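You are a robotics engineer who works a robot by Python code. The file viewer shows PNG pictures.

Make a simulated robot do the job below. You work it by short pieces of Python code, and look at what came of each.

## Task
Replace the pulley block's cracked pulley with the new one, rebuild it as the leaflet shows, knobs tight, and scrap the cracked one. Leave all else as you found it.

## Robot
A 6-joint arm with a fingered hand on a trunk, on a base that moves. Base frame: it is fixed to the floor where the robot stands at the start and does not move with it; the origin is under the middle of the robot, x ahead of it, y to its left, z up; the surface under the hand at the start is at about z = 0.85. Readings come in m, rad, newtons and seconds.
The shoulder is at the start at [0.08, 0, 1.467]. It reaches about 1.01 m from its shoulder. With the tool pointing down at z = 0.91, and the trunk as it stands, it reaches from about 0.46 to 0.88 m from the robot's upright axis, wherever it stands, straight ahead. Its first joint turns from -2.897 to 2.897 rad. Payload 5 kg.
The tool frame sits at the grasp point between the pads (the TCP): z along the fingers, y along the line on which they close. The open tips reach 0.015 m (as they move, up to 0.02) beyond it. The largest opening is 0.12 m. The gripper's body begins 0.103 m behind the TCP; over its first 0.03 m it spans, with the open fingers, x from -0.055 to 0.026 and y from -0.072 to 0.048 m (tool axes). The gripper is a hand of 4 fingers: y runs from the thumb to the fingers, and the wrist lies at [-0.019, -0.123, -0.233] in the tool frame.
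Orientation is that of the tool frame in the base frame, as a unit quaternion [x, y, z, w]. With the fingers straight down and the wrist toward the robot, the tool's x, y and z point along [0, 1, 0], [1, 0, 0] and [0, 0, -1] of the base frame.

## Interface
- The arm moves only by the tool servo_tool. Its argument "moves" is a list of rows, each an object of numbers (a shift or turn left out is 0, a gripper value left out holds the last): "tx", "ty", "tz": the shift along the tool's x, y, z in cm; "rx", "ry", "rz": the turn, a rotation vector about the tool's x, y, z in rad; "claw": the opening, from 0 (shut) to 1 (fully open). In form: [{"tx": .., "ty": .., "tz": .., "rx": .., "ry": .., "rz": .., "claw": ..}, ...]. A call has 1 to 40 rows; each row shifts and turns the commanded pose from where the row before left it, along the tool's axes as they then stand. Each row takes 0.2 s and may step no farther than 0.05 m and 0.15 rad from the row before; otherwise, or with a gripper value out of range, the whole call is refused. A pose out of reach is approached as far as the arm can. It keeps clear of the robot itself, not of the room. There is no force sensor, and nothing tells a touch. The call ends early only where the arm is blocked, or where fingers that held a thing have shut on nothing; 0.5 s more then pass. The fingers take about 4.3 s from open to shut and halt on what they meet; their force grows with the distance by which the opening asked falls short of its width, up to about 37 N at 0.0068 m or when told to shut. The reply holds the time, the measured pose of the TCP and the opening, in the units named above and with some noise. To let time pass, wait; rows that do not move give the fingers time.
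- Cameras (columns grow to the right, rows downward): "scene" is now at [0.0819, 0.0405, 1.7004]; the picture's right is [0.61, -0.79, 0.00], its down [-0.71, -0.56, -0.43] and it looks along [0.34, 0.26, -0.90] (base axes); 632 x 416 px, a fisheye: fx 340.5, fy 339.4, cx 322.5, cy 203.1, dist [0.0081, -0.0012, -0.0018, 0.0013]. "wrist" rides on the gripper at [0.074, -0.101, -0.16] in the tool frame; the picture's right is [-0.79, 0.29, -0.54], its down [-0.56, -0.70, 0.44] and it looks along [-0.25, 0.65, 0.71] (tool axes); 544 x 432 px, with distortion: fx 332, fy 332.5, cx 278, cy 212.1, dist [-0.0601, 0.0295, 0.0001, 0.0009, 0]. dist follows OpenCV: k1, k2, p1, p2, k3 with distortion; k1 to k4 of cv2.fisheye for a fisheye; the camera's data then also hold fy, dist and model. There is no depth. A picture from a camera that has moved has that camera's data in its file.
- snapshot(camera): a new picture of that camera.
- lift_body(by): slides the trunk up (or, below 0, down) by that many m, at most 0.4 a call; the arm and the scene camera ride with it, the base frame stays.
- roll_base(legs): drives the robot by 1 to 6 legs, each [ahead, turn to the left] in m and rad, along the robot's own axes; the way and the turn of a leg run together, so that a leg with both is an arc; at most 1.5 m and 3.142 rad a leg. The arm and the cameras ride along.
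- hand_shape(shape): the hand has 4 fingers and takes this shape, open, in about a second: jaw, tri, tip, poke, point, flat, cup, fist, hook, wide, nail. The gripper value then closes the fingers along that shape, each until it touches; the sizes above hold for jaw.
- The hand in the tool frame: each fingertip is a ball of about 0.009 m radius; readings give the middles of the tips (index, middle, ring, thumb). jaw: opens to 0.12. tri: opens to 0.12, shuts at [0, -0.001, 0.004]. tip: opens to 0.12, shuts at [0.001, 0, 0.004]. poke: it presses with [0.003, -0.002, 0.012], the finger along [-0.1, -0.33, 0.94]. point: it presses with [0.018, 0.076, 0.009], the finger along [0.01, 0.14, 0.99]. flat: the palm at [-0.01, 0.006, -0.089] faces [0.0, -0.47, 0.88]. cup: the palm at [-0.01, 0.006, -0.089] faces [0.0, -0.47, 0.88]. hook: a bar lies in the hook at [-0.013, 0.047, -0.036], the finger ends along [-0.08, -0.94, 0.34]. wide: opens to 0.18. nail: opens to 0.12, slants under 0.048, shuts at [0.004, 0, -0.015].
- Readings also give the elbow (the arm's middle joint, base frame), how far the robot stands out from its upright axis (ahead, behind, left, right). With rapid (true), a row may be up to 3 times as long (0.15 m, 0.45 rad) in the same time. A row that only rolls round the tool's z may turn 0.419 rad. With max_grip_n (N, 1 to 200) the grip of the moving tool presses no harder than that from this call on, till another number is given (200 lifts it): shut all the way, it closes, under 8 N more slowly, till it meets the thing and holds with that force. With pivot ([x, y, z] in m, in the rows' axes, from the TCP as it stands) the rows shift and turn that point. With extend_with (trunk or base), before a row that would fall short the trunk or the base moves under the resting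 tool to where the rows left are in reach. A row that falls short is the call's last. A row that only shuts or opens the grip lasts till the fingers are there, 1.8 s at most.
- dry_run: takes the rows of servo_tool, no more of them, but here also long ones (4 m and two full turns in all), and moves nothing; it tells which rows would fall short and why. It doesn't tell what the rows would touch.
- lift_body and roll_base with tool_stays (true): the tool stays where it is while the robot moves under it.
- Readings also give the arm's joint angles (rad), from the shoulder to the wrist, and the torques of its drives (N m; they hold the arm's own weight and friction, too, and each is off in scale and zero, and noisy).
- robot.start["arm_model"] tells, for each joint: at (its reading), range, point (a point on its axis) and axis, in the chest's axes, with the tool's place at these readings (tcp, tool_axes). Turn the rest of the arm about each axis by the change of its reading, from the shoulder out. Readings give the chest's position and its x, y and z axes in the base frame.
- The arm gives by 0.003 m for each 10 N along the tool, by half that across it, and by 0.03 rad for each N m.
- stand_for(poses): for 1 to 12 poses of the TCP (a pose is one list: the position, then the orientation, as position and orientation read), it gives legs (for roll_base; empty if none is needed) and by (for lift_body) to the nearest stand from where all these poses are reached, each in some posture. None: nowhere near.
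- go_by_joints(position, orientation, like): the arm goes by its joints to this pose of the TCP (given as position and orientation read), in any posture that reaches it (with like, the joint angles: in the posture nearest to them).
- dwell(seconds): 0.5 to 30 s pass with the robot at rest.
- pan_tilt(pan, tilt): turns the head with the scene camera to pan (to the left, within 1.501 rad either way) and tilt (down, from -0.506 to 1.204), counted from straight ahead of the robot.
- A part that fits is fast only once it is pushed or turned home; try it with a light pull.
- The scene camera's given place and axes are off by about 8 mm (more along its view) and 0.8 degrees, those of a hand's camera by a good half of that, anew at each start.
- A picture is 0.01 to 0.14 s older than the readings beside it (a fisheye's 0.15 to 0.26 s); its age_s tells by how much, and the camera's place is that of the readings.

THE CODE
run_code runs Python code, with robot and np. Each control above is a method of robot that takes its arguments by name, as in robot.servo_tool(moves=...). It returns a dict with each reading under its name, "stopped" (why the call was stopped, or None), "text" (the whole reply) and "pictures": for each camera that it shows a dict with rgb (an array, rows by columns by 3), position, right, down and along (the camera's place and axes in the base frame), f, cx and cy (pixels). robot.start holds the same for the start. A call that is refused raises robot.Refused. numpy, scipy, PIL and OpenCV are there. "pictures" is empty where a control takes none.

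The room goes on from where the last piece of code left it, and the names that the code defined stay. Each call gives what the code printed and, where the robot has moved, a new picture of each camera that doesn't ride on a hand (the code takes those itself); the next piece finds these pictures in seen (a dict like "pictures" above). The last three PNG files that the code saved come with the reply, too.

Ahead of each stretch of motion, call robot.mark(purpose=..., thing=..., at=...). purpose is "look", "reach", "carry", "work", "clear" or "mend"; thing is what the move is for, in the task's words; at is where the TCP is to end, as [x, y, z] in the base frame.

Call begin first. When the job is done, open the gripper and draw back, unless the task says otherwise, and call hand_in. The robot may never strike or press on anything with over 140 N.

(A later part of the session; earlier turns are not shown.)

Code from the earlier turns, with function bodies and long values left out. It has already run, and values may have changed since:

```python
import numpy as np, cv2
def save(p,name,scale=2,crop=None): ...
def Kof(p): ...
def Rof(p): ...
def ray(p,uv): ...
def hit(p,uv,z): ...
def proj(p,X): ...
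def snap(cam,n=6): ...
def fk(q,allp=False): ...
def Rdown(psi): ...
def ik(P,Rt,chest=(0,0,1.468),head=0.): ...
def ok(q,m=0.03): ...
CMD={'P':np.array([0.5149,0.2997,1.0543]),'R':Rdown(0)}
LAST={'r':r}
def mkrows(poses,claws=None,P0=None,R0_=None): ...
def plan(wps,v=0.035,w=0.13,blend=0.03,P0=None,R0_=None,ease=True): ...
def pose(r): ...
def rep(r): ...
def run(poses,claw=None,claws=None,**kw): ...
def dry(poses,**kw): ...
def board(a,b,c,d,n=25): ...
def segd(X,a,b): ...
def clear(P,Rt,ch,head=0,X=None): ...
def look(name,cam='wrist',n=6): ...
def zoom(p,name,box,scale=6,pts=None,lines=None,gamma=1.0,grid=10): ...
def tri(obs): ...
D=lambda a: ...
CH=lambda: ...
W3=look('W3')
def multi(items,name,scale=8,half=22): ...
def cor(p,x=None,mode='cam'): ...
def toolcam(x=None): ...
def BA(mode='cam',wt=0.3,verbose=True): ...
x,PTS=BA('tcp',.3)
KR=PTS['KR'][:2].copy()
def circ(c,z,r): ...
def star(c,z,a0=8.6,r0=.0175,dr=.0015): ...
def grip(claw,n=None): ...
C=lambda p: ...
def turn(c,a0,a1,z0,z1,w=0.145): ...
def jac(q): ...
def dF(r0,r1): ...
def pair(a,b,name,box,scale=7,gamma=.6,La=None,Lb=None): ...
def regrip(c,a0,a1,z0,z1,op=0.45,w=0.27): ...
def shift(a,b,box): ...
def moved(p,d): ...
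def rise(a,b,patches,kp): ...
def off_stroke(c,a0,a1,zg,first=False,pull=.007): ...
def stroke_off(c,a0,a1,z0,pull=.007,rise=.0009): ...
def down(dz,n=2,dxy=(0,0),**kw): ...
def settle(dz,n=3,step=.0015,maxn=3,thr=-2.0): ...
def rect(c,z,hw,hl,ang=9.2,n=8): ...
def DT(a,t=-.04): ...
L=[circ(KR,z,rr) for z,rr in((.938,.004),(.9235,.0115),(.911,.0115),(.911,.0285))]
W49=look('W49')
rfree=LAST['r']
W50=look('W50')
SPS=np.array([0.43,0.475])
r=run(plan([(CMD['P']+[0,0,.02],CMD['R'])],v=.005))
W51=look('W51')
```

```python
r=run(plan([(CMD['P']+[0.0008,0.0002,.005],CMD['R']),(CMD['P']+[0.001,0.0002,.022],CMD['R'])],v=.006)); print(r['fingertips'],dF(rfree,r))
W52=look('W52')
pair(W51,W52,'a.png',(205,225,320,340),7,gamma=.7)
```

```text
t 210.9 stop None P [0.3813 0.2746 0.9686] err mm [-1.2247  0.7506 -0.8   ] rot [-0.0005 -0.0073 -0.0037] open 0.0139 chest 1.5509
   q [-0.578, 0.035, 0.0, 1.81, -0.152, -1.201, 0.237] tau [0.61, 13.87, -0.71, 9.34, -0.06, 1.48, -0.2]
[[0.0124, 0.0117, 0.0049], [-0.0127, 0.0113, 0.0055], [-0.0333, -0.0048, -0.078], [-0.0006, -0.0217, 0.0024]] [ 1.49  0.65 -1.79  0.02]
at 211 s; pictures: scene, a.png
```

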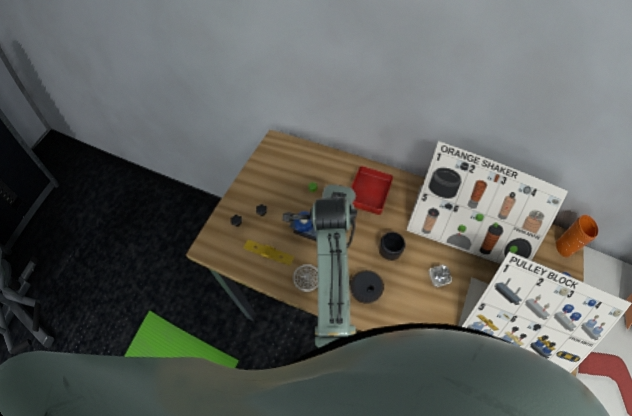

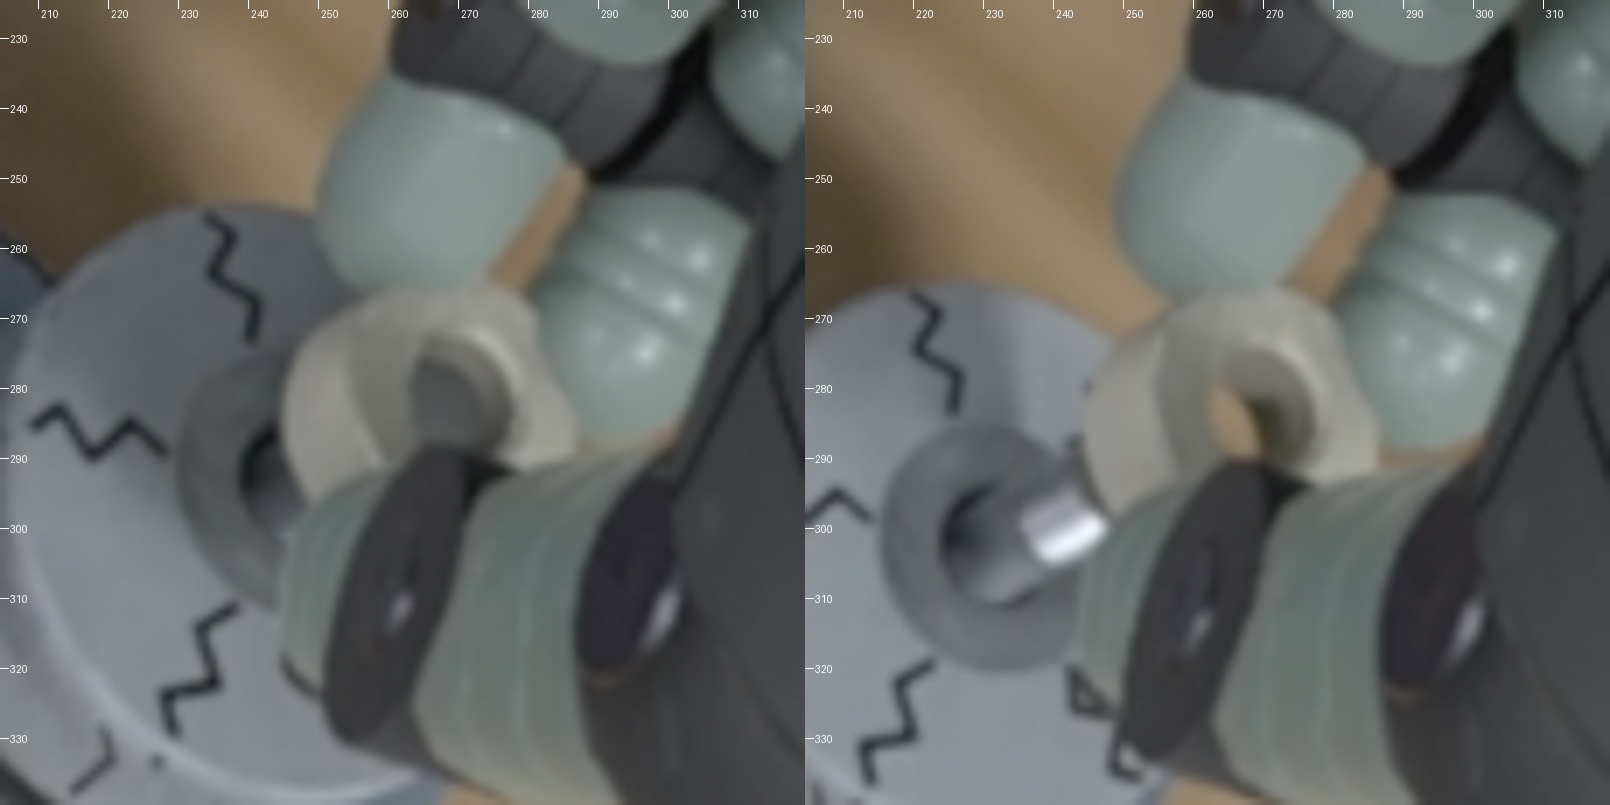

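```python
ps=plan([((0.422,0.43,.965),DT(33,-.01)),((*SPS,.915),DT(35,-.01)),((*SPS,.872),DT(35,-.01))],v=[.03,.025,.015],blend=.04); d=dry(ps)
r=run(ps); print(r['fingertips']); W53=look('W53')
CMD['P']=CMD['P']+0.7*(np.array(r['position'])-CMD['P'])
ok_=settle(CMD['P'][2]-.8655,2,step=.001)
W54=look('W54'); pair(W53,W54,'a.png',(205,225,320,340),7,gamma=.7)
```

```text
every row is in reach
fingertips at the last pose, as now bent (base frame): [[0.433, 0.492, 0.867], [0.446, 0.472, 0.867], [0.444, 0.445, 0.95], [0.413, 0.463, 0.869]]
t 214.0 stop None P [0.4281 0.4748 0.8714] err mm [-1.9 -0.2 -0.6] rot [ 0.0004 -0.0017  0.0022] open 0.0149 chest 1.5509
   q [-0.777, 0.501, 0.0, 0.859, -0.152, -0.717, 0.243] tau [0.43, 23.11, -0.79, 9.58, 0.03, 1.61, -0.2]
[[0.0116, 0.0139, 0.005], [-0.0106, 0.0121, 0.0047], [-0.0333, -0.0048, -0.078], [-0.0006, -0.0217, 0.0024]]
t 214.8 stop None P [0.4292 0.4756 0.8666] err mm [0.53 0.74 1.1 ] rot [-0.0005  0.0009  0.0022] open 0.0147 chest 1.5509
   q [-0.775, 0.515, 0.0, 0.819, -0.157, -0.689, 0.248] tau [0.34, 23.08, -0.68, 9.68, -0.07, 1.34, -0.2]
   moved mm [ 1.1  0.8 -4.8] dF [-1.55 -1.69  2.14 -0.02]
t 215.4 stop None P [0.4299 0.4754 0.8653] err mm [1.23 0.54 0.8 ] rot [ 0.0004 -0.0017  0.0022] open 0.0148 chest 1.5509
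   q [-0.775, 0.515, 0.0, 0.815, -0.155, -0.686, 0.248] tau [0.05, 23.53, -0.77, 9.51, -0.15, 1.32, -0.12]
   moved mm [ 0.7 -0.2 -1.3] dF [-0.12  0.01  0.25 -0.07]
t 215.8 stop None P [0.4296 0.4756 0.8651] err mm [0.93 0.74 1.6 ] rot [ 0.0004 -0.0017  0.0022] open 0.0148 chest 1.551
   q [-0.775, 0.515, 0.0, 0.815, -0.157, -0.686, 0.25] tau [-0.21, 21.82, -0.79, 8.19, -0.07, 1.24, -0.2]
   moved mm [-0.3  0.2 -0.2] dF [ 1.2   1.66 -4.53  0.1 ]
contact -2.13 0.001780000000000002
at 216 s; pictures: scene, a.png
```

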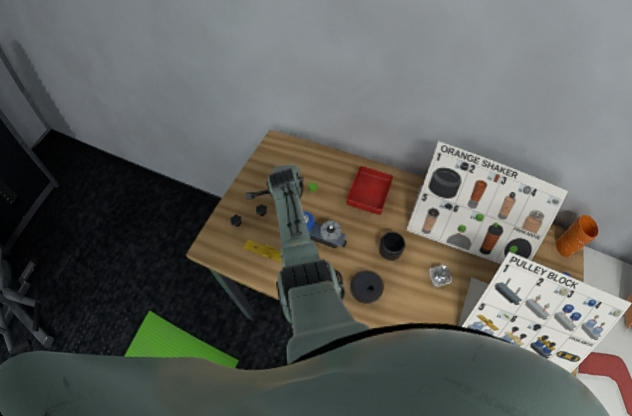

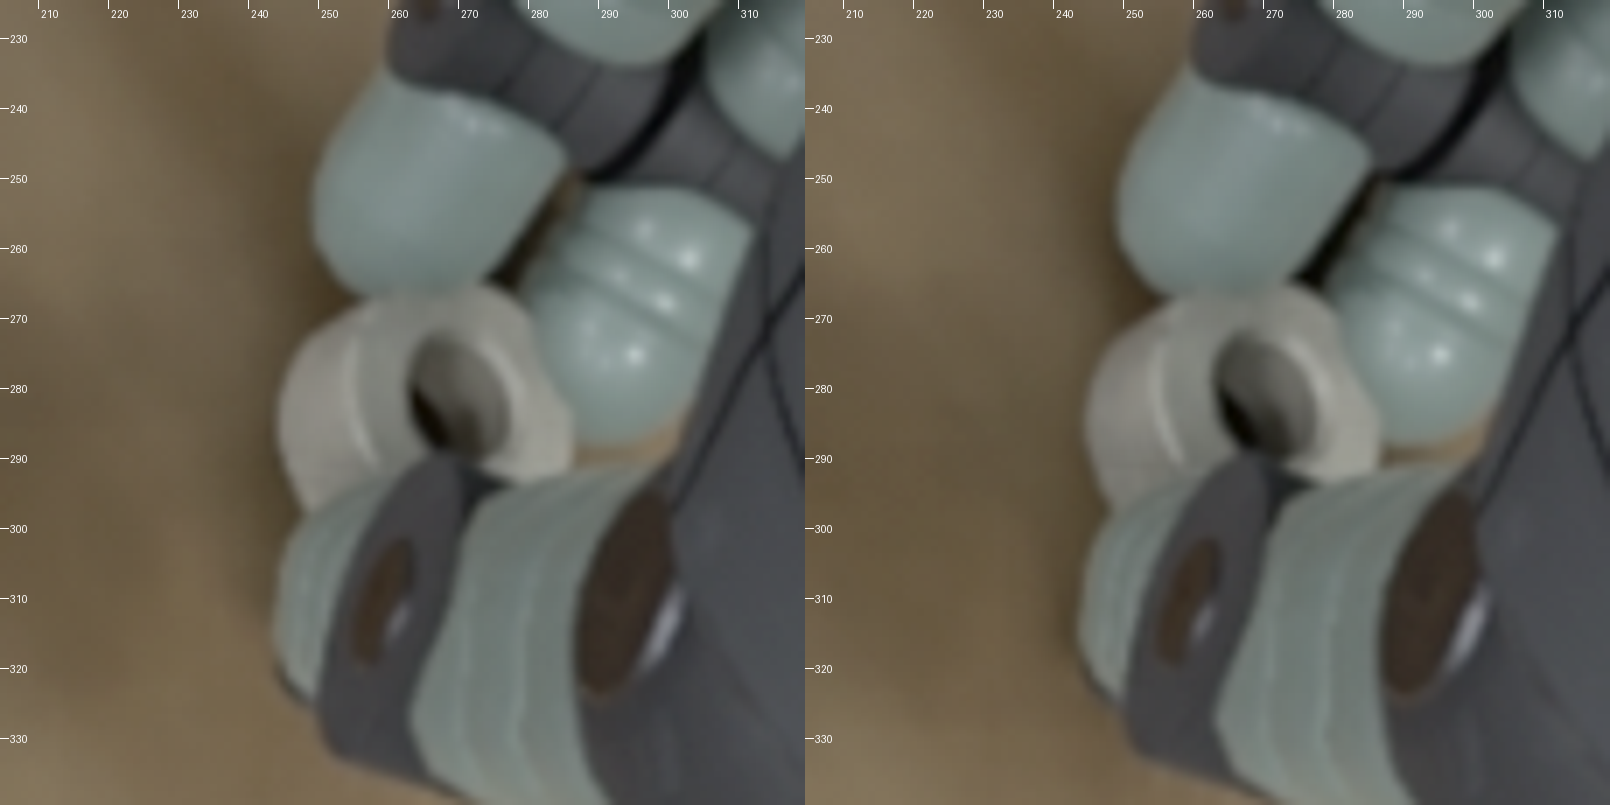

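```python
robot.mark(purpose='clear',thing='upper spacer',at=[*SPS,0.92])
P=CMD['P']+[0,0,.0015]
r=run([(P,CMD['R']),(P,CMD['R'])],claws=[None,.3]); print(r['fingertips']); W55=look('W55')
c=hit(cor(W55,None,'tcp'),(270.5,281.5),.8625)[:2]
zoom(cor(W55,None,'tcp'),'b.png',(215,225,320,340),7,gamma=.7,lines=[circ(c,.8625,.0115),circ(c,.85,.0115),circ(c,.8625,.0062)]); print(c)
robot.mark(purpose='reach',thing='cracked pulley',at=[*KR,0.904])
ps=plan([((*CMD['P'][:2],.92),DT(35,-.01)),((0.415,0.41,.968),D(30)),((*KR,.962),D(15))],v=[.02,.035,.035])
r=run(ps,claws=[None,None,.68]+[None]*(len(ps)-3)); print(r['fingertips'])
W56=look('W56')
L=[circ(KR,z,rr) for z,rr in((.938,.004),(.911,.0062),(.911,.0285),(.889,.0285))]
zoom(cor(W56,None,'tcp'),'a.png',(160,230,300,370),7,lines=L,gamma=.7)
```

```text
t 217.7 stop None P [0.4299 0.4751 0.867 ] err mm [1.23 0.24 2.  ] rot [-0.0005  0.0009  0.0022] open 0.0373 chest 1.551
   q [-0.775, 0.515, 0.0, 0.819, -0.155, -0.691, 0.248] tau [0.34, 22.88, -0.9, 9.15, -0.08, 1.39, -0.3]
[[0.013, 0.0264, 0.0052], [-0.0111, 0.027, 0.0053], [-0.0326, -0.0083, -0.0642], [0.0002, -0.0318, 0.0039]]
[0.4287 0.4744]
t 220.3 stop None P [0.3802 0.2746 0.9619] err mm [-0.7247  0.6506 -0.1   ] rot [ 0.0044 -0.0008 -0.0008] open 0.0823 chest 1.5509
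   q [-0.604, 0.04, 0.0, 1.787, -0.215, -1.216, 0.354] tau [-0.01, 13.26, -0.78, 10.25, -0.4, 1.36, -0.2]
[[0.0112, 0.0495, 0.0048], [-0.0123, 0.0494, 0.0056], [-0.0326, -0.0083, -0.0642], [-0.0004, -0.0504, 0.0039]]
at 220 s; pictures: scene, b.png, a.png
```

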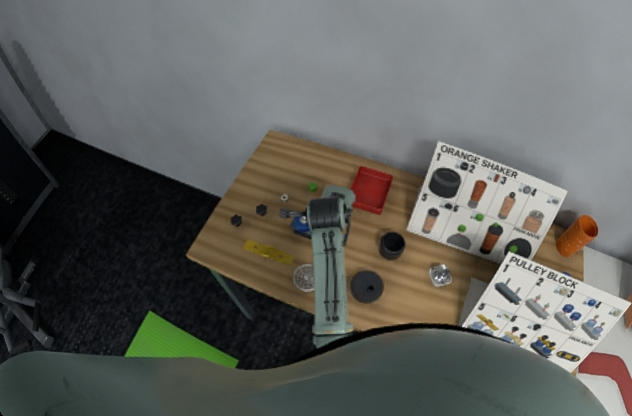

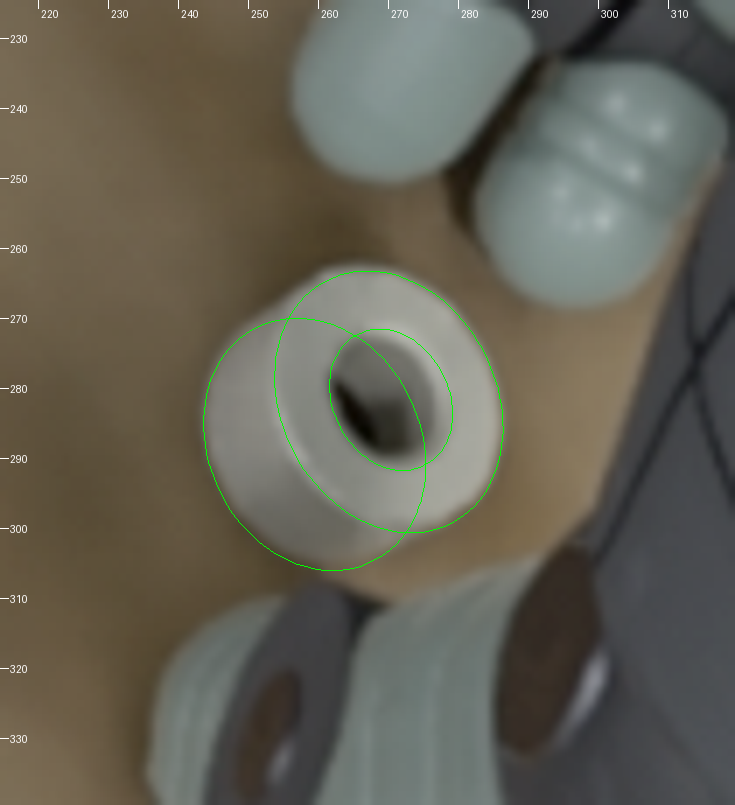

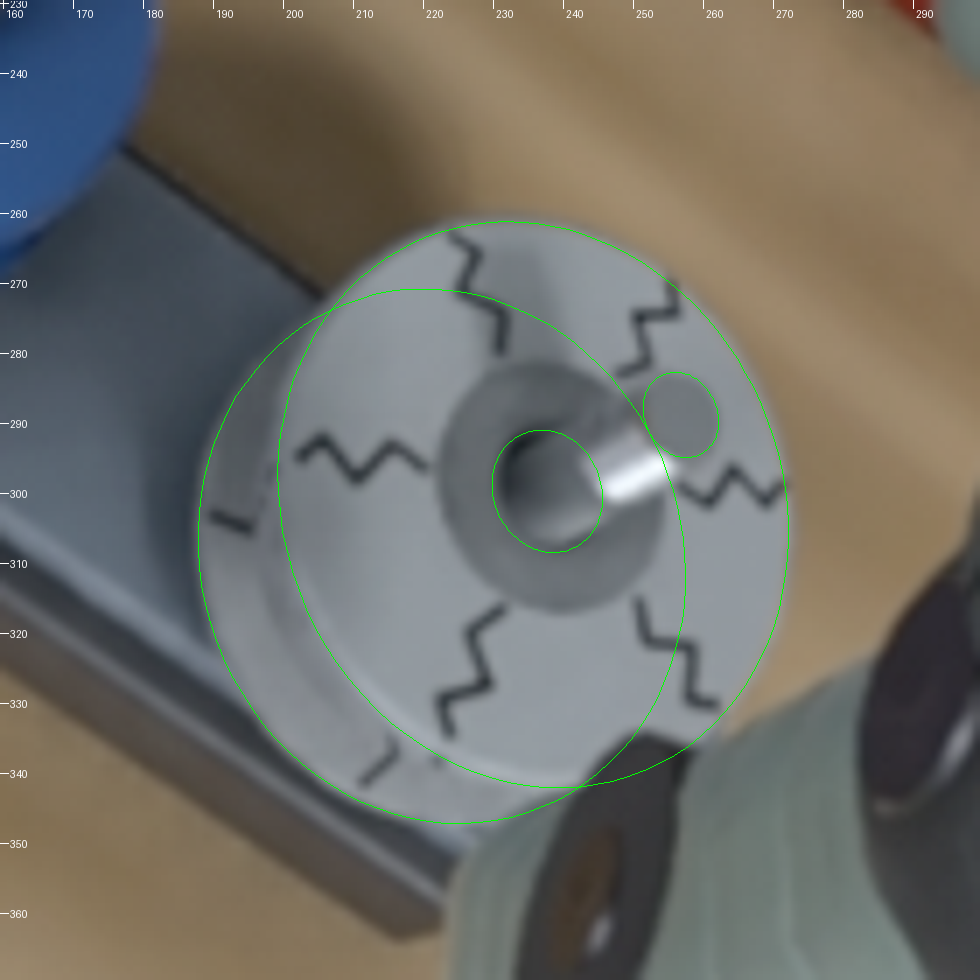

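```python
SPS=c.copy()
r=run(plan([((KR[0]+.0005,KR[1],.9045),D(15))],v=.015)); rfree=r
W57=look('W57')
r=grip(0,12); print(dF(rfree,r))
W58=look('W58')
zoom(cor(W57,None,'tcp'),'a.png',(190,200,330,350),6,lines=L,gamma=.7);zoom(cor(W58,None,'tcp'),'b.png',(190,200,330,350),6,lines=L,gamma=.7)
```

```text
t 221.8 stop None P [0.3816 0.2752 0.9046] err mm [0.1753 1.2506 0.1   ] rot [ 0.      0.     -0.0008] open 0.0824 chest 1.5509
   q [-0.604, 0.038, 0.0, 1.623, -0.232, -1.056, 0.391] tau [-0.02, 12.99, -0.72, 10.29, -0.41, 1.45, -0.17]
t 224.1 stop None P [0.3824 0.2746 0.9042] err mm [ 0.9753  0.6506 -0.3   ] rot [ 0.      0.     -0.0008] open 0.043 chest 1.5509
   q [-0.6, 0.038, 0.0, 1.621, -0.23, -1.054, 0.389] tau [-0.02, 13.91, -0.71, 9.93, -0.19, 1.39, -0.13]
   tips [[0.0109, 0.0276, 0.0055], [-0.0124, 0.0284, 0.0049], [-0.0328, -0.0077, -0.0724], [0.0005, -0.034, 0.003]]
[ 0.01  0.67 -0.38 -0.04]
at 224 s; pictures: scene, a.png, b.png
```

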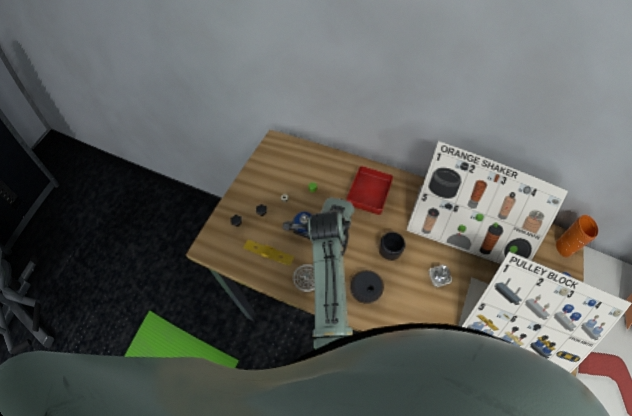

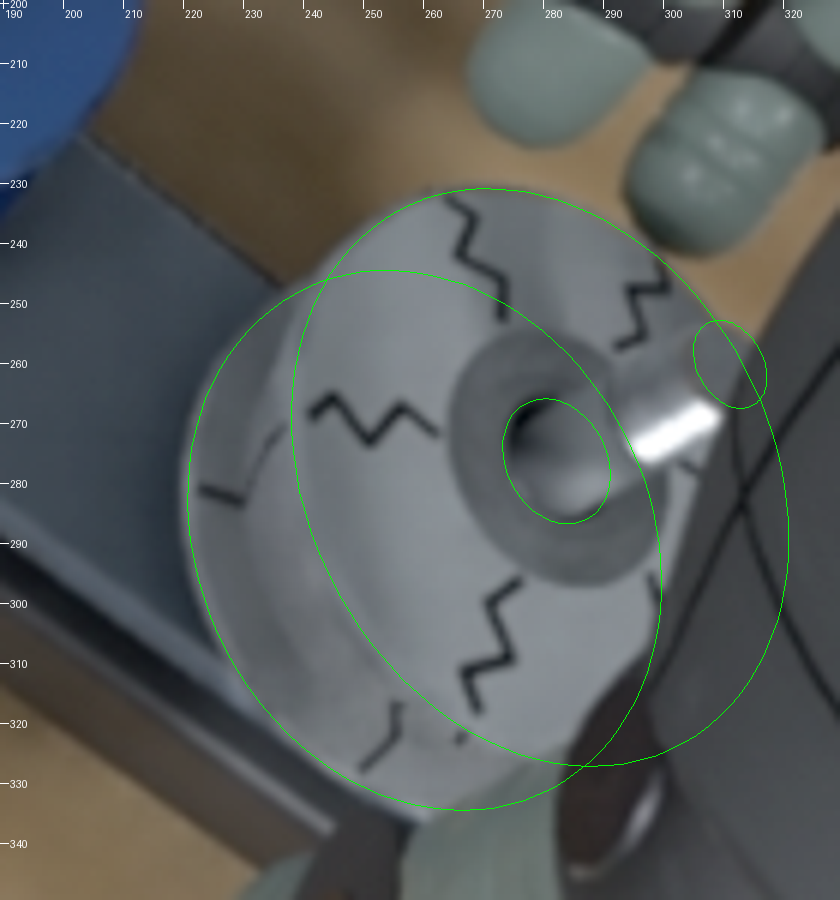

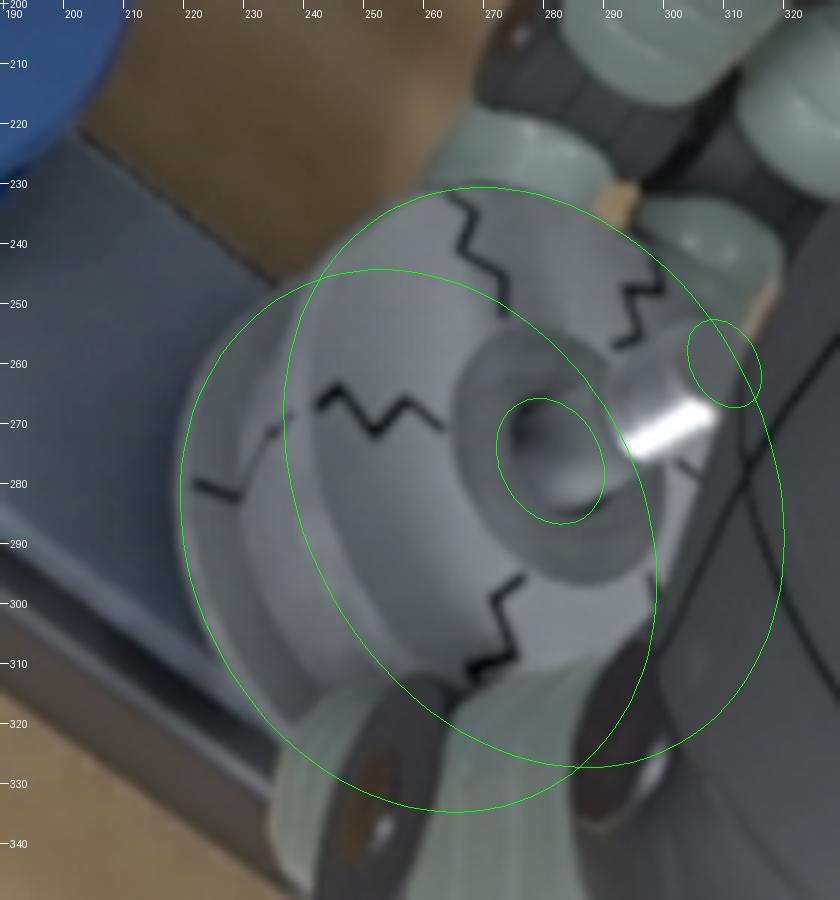

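```python
TR=(PTS['T1']+PTS['T2'])/2
robot.mark(purpose='carry',thing='cracked pulley, to the scrap tray',at=[0.595,0.252,0.872])
r=run(plan([(CMD['P']+[0,0,.004],DT(15,-.03)),(CMD['P']+[0,0,.026],DT(15,-.03))],v=[.003,.006])); print(r['fingertips'],dF(rfree,r))
W59=look('W59'); pair(W58,W59,'a.png',(200,210,330,350),6,gamma=.7)
W3c=C(W3)
print([hit(W3c,u,.8875) for u in((155,80),(230,84),(275,169),(200.5,182))], hit(W3c,(163,98),.853),hit(W3c,(218,100),.853))
```

```text
t 225.9 stop None P [0.3823 0.2745 0.9302] err mm [ 0.8753  0.5506 -0.3   ] rot [-0.0044  0.0037 -0.0009] open 0.0423 chest 1.5509
   q [-0.607, 0.024, 0.0, 1.703, -0.239, -1.098, 0.382] tau [0.37, 14.02, -0.53, 10.59, -0.08, 1.51, -0.24]
[[0.0109, 0.0276, 0.0055], [-0.0112, 0.0273, 0.0047], [-0.0326, -0.005, -0.078], [0.0005, -0.034, 0.003]] [-0.41  0.43  0.95  0.09]
[array([0.6515, 0.3182, 0.8875]), array([0.6712, 0.2103, 0.8875]), array([0.5329, 0.1857, 0.8875]), array([0.513 , 0.2956, 0.8875])] [0.6593 0.2966 0.853 ] [0.6724 0.2125 0.853 ]
at 226 s; pictures: scene, a.png
```

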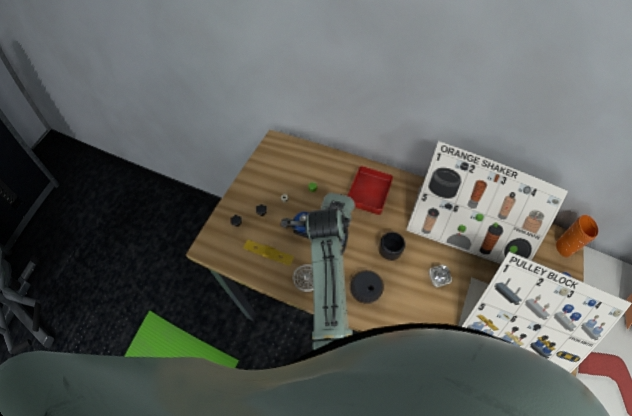

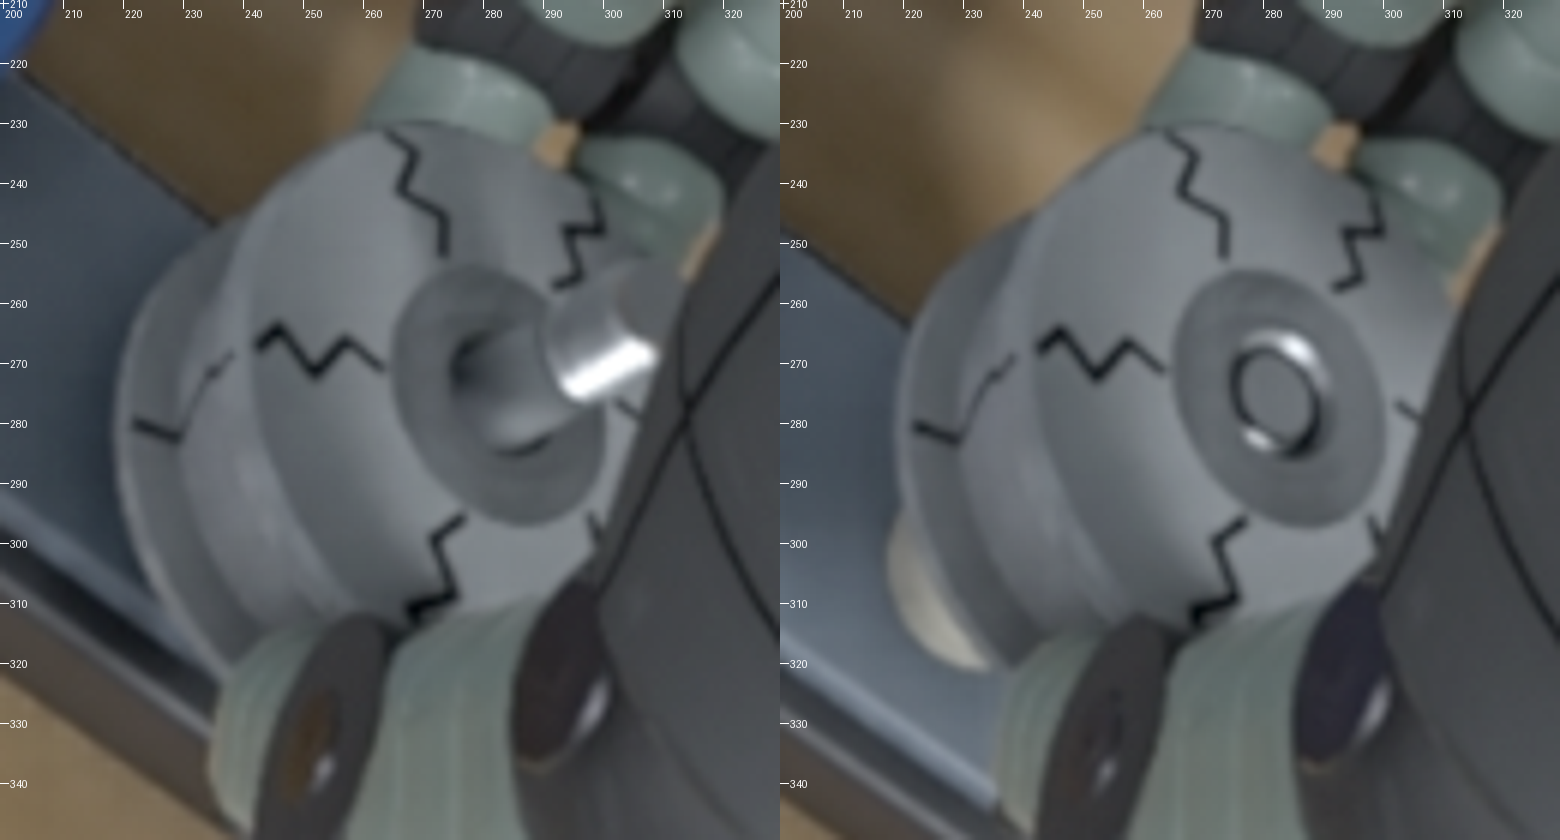

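```python
TRC=np.array([0.590,0.252])
ps=plan([((*CMD['P'][:2],.968),DT(15,-.03))],v=.008)
r=run(ps); print(dF(rfree,r)); W60=look('W60'); zoom(cor(W60,None,'tcp'),'a.png',(170,210,330,360),6,gamma=.7,lines=[circ(KR,.8875,.0115),circ(KR,.875,.0115)])
ps=plan([((TRC[0]-.01,TRC[1],.968),DT(10,-.03)),((*TRC,.915),DT(9,-.03))],v=[.035,.02],blend=.04); d=dry(ps+[(np.array([*TRC,.866]),DT(9,-.03))])
r=run(ps); W61=look('W61'); print(r['fingertips'])
zoom(cor(W61,None,'tcp'),'b.png',(100,130,400,432),4,gamma=.7,lines=[rect((.592,.2525),.8875,.070,.055,9.5)])
```

```text
t 227.4 stop None P [0.3834 0.2754 0.9672] err mm [ 1.9753  1.4506 -0.8   ] rot [0.0015 0.0017 0.0008] open 0.0423 chest 1.5509
   q [-0.606, 0.035, 0.0, 1.801, -0.227, -1.201, 0.354] tau [0.02, 13.65, -0.47, 9.82, -0.43, 1.49, -0.2]
[ 0.96  0.35 -0.96  0.04]
every row is in reach
fingertips at the last pose, as now bent (base frame): [[0.617, 0.267, 0.862], [0.62, 0.245, 0.862], [0.588, 0.218, 0.944], [0.557, 0.247, 0.862]]
t 229.8 stop None P [0.5928 0.251  0.9168] err mm [ 2.8 -1.   1.8] rot [0.0018 0.0003 0.003 ] open 0.0426 chest 1.5509
   q [-0.384, 0.504, 0.0, 0.979, -0.185, -0.829, 0.304] tau [-0.1, 23.94, -0.51, 9.83, -0.29, 1.62, -0.15]
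[[0.0109, 0.0276, 0.0055], [-0.0109, 0.0273, 0.0056], [-0.0326, -0.005, -0.078], [0.0004, -0.0348, 0.003]]
at 230 s; pictures: scene, a.png, b.png
```

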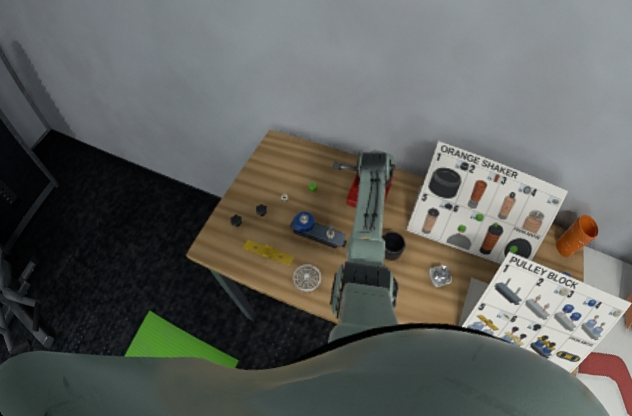

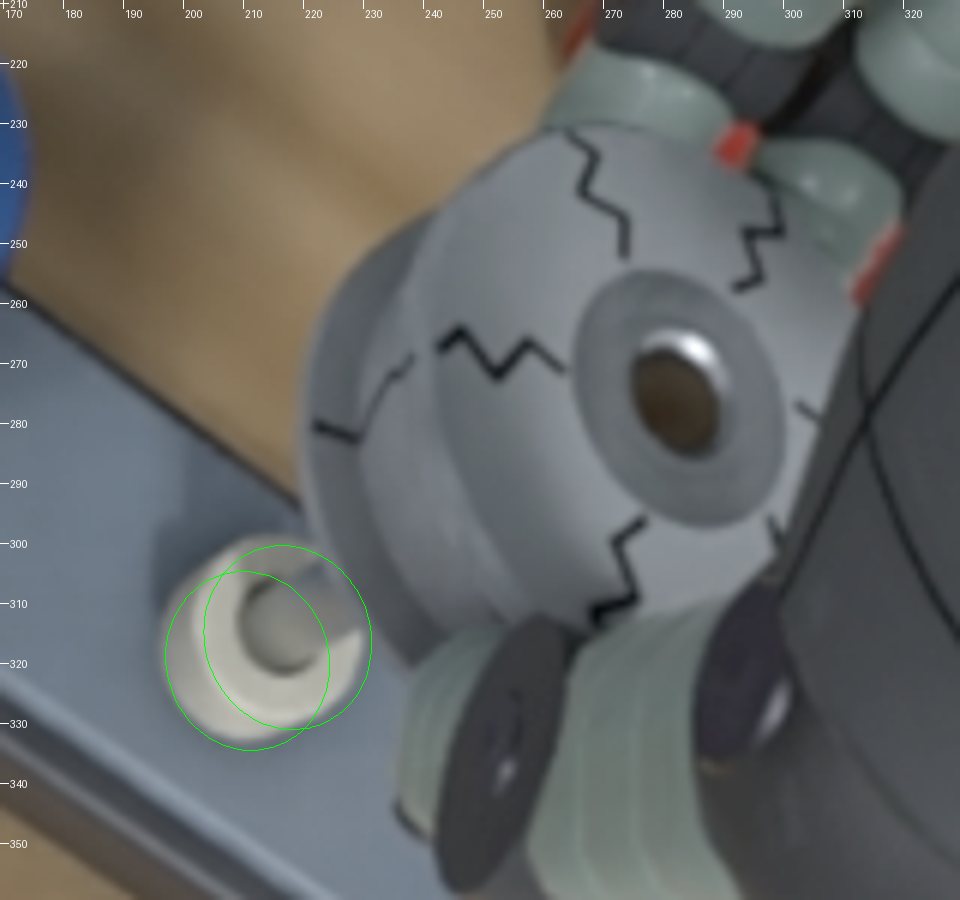

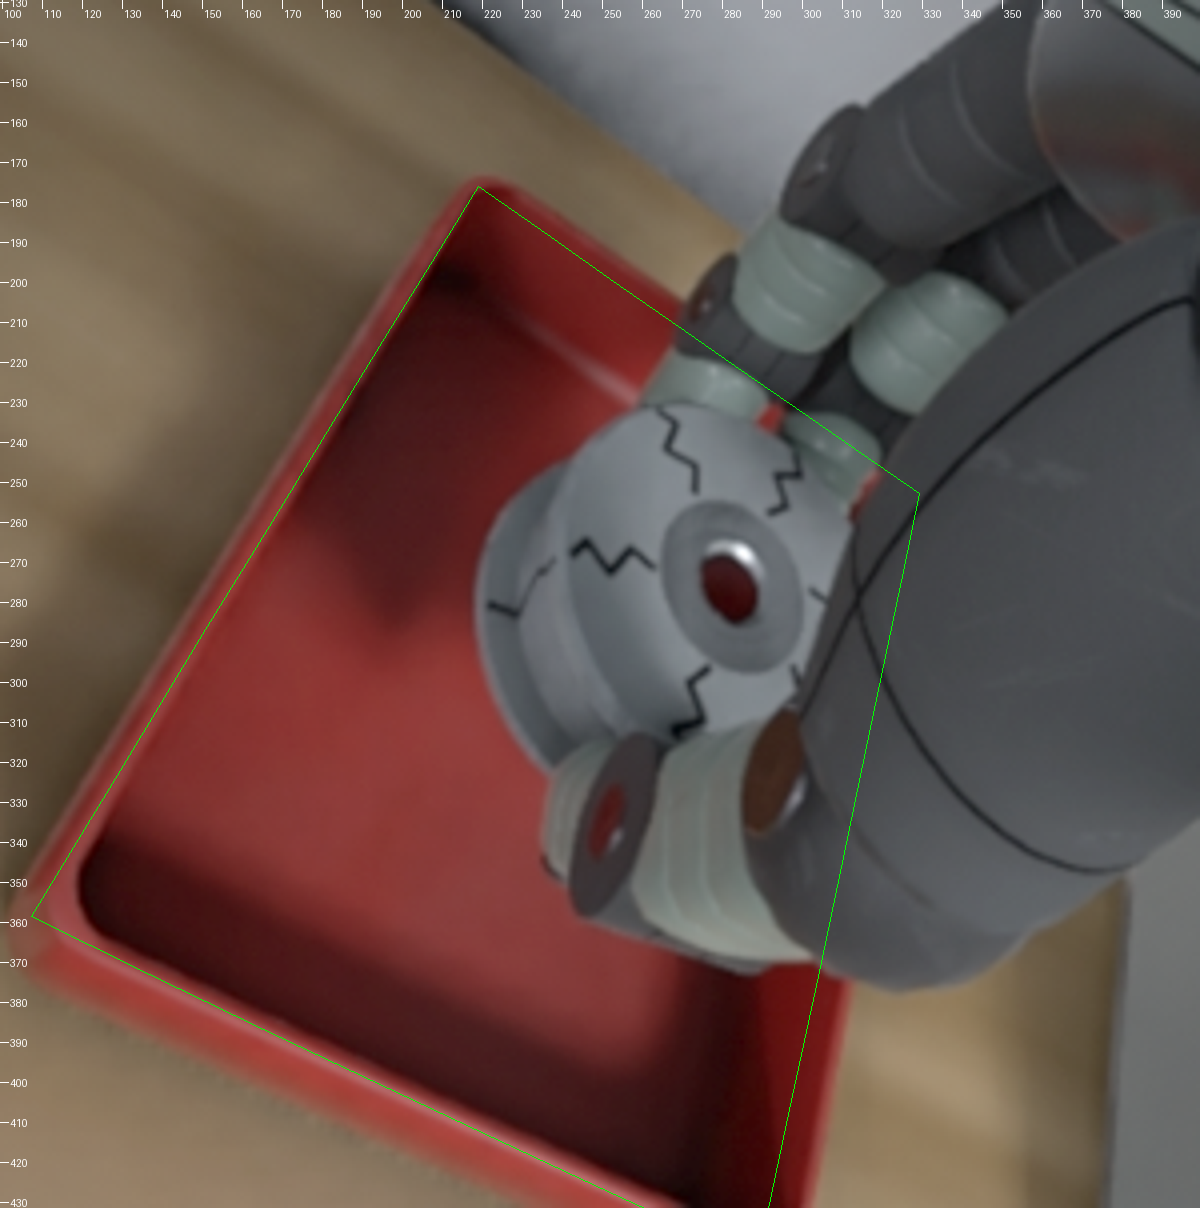

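```python
CMD['P']=CMD['P']+0.7*(np.array(r['position'])-CMD['P'])
r=run(plan([((0.593,0.2515,.876),DT(9,-.03))],v=.012))
CMD['P']=CMD['P']+0.5*(np.array(r['position'])-CMD['P'])
if settle(CMD['P'][2]-.869,2,step=.0015):
    robot.mark(purpose='clear',thing='cracked pulley',at=[0.59,0.25,0.95])
    P=CMD['P']+[0,0,.0015]
    r=run([(P,CMD['R']),(P,CMD['R'])],claws=[None,.54]); print(r['fingertips'])
W62=look('W62'); zoom(cor(W62,None,'tcp'),'b.png',(100,130,400,432),4,gamma=.7,lines=[rect((.592,.2525),.8875,.070,.055,9.5)])
```

```text
t 231.2 stop None P [0.593  0.2515 0.8745] err mm [ 0.   0.  -1.5] rot [0.0018 0.0004 0.0015] open 0.0426 chest 1.5509
   q [-0.382, 0.552, 0.0, 0.775, -0.22, -0.672, 0.349] tau [0.45, 24.26, -0.95, 9.52, -0.15, 1.47, -0.17]
t 232.1 stop None P [0.5921 0.2515 0.8707] err mm [-0.9  0.   1.7] rot [ 0.0021 -0.0025  0.0015] open 0.0419 chest 1.551
   q [-0.384, 0.56, 0.0, 0.742, -0.23, -0.648, 0.361] tau [0.14, 22.91, -0.44, 7.89, -0.11, 1.21, -0.21]
   moved mm [-0.9  0.  -3.8] dF [ 0.68  0.54 -3.43  0.04]
contact -3.43 0.0024500000000000632
t 233.9 stop None P [0.5921 0.2516 0.8708] err mm [-0.9  0.1  0.3] rot [0.0018 0.0004 0.0015] open 0.0661 chest 1.5509
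   q [-0.384, 0.559, 0.0, 0.745, -0.227, -0.651, 0.36] tau [0.26, 23.76, -0.43, 9.36, -0.12, 1.38, -0.16]
[[0.0112, 0.0407, 0.0038], [-0.0107, 0.0405, 0.0051], [-0.0333, -0.0078, -0.0666], [0.0001, -0.0452, 0.003]]
at 234 s; pictures: scene, b.png
```

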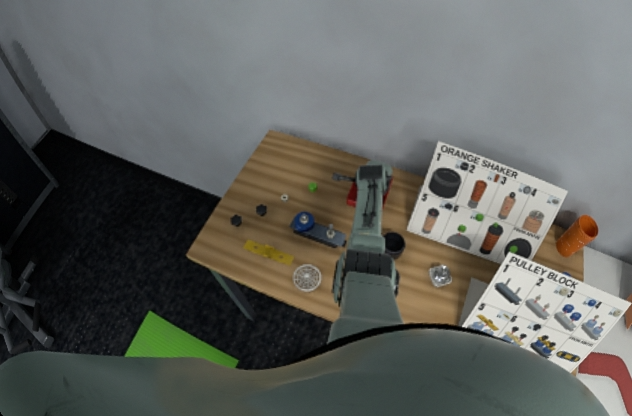

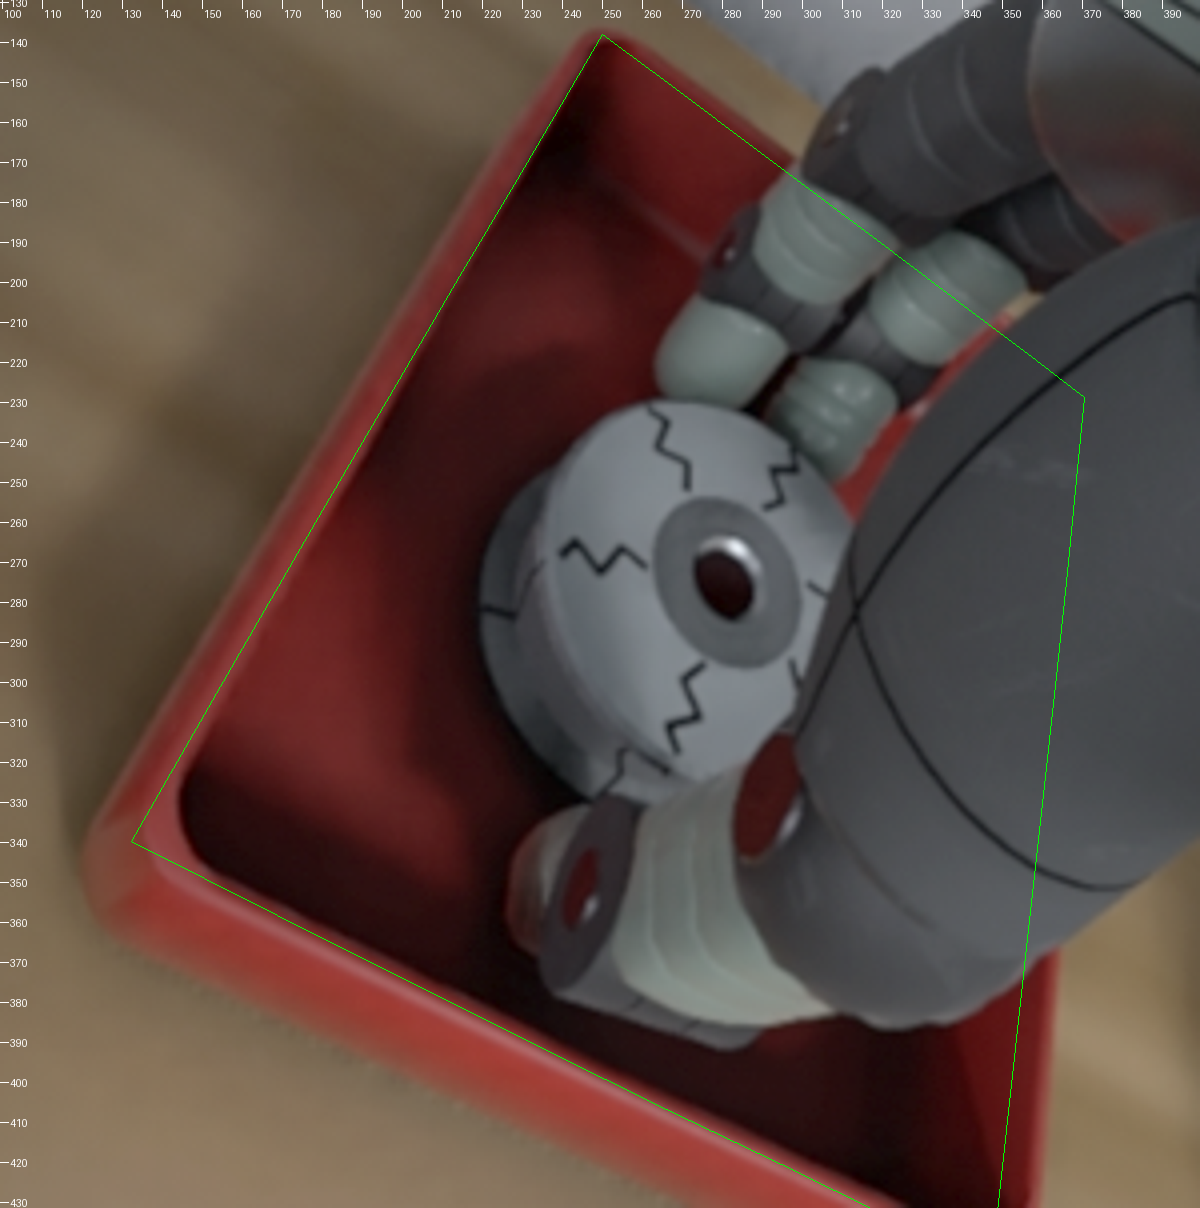

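```python
S62=look('S62','scene',10)
r=run(plan([((0.593,0.2515,.93),DT(9,-.03)),((0.55,0.21,1.02),DT(-5,-.03))],v=[.02,.035]))
robot.mark(purpose='look',thing='new pulley',at=[0.55,0.21,1.02])
r=robot.pan_tilt(pan=-0.6,tilt=0.95); rep(r)
S63=look('S63','scene',10); W63=look('W63')
save(S63,'s.png',2.5); zoom(S62,'a.png',(390,130,632,390),5); save(W63,'w.png',2)
```

```text
t 235.9 stop None P [0.5482 0.2095 1.0191] err mm [-1.8 -0.5 -0.9] rot [ 0.0053 -0.0056  0.0011] open 0.0641 chest 1.5509
   q [-0.4, 0.36, 0.0, 1.517, -0.307, -1.265, 0.485] tau [-0.25, 21.42, -0.71, 9.33, -0.55, 1.3, -0.28]
t 237.6 stop None P [0.5483 0.2097 1.0199] err mm [-1.7 -0.3 -0.1] rot [ 0.004  -0.0013  0.0039] open 0.0641 chest 1.5509
   q [-0.4, 0.363, 0.0, 1.515, -0.307, -1.271, 0.483] tau [0.23, 20.64, -0.89, 9.41, -0.5, 1.46, -0.19]
at 238 s; pictures: scene, s.png, a.png, w.png
```

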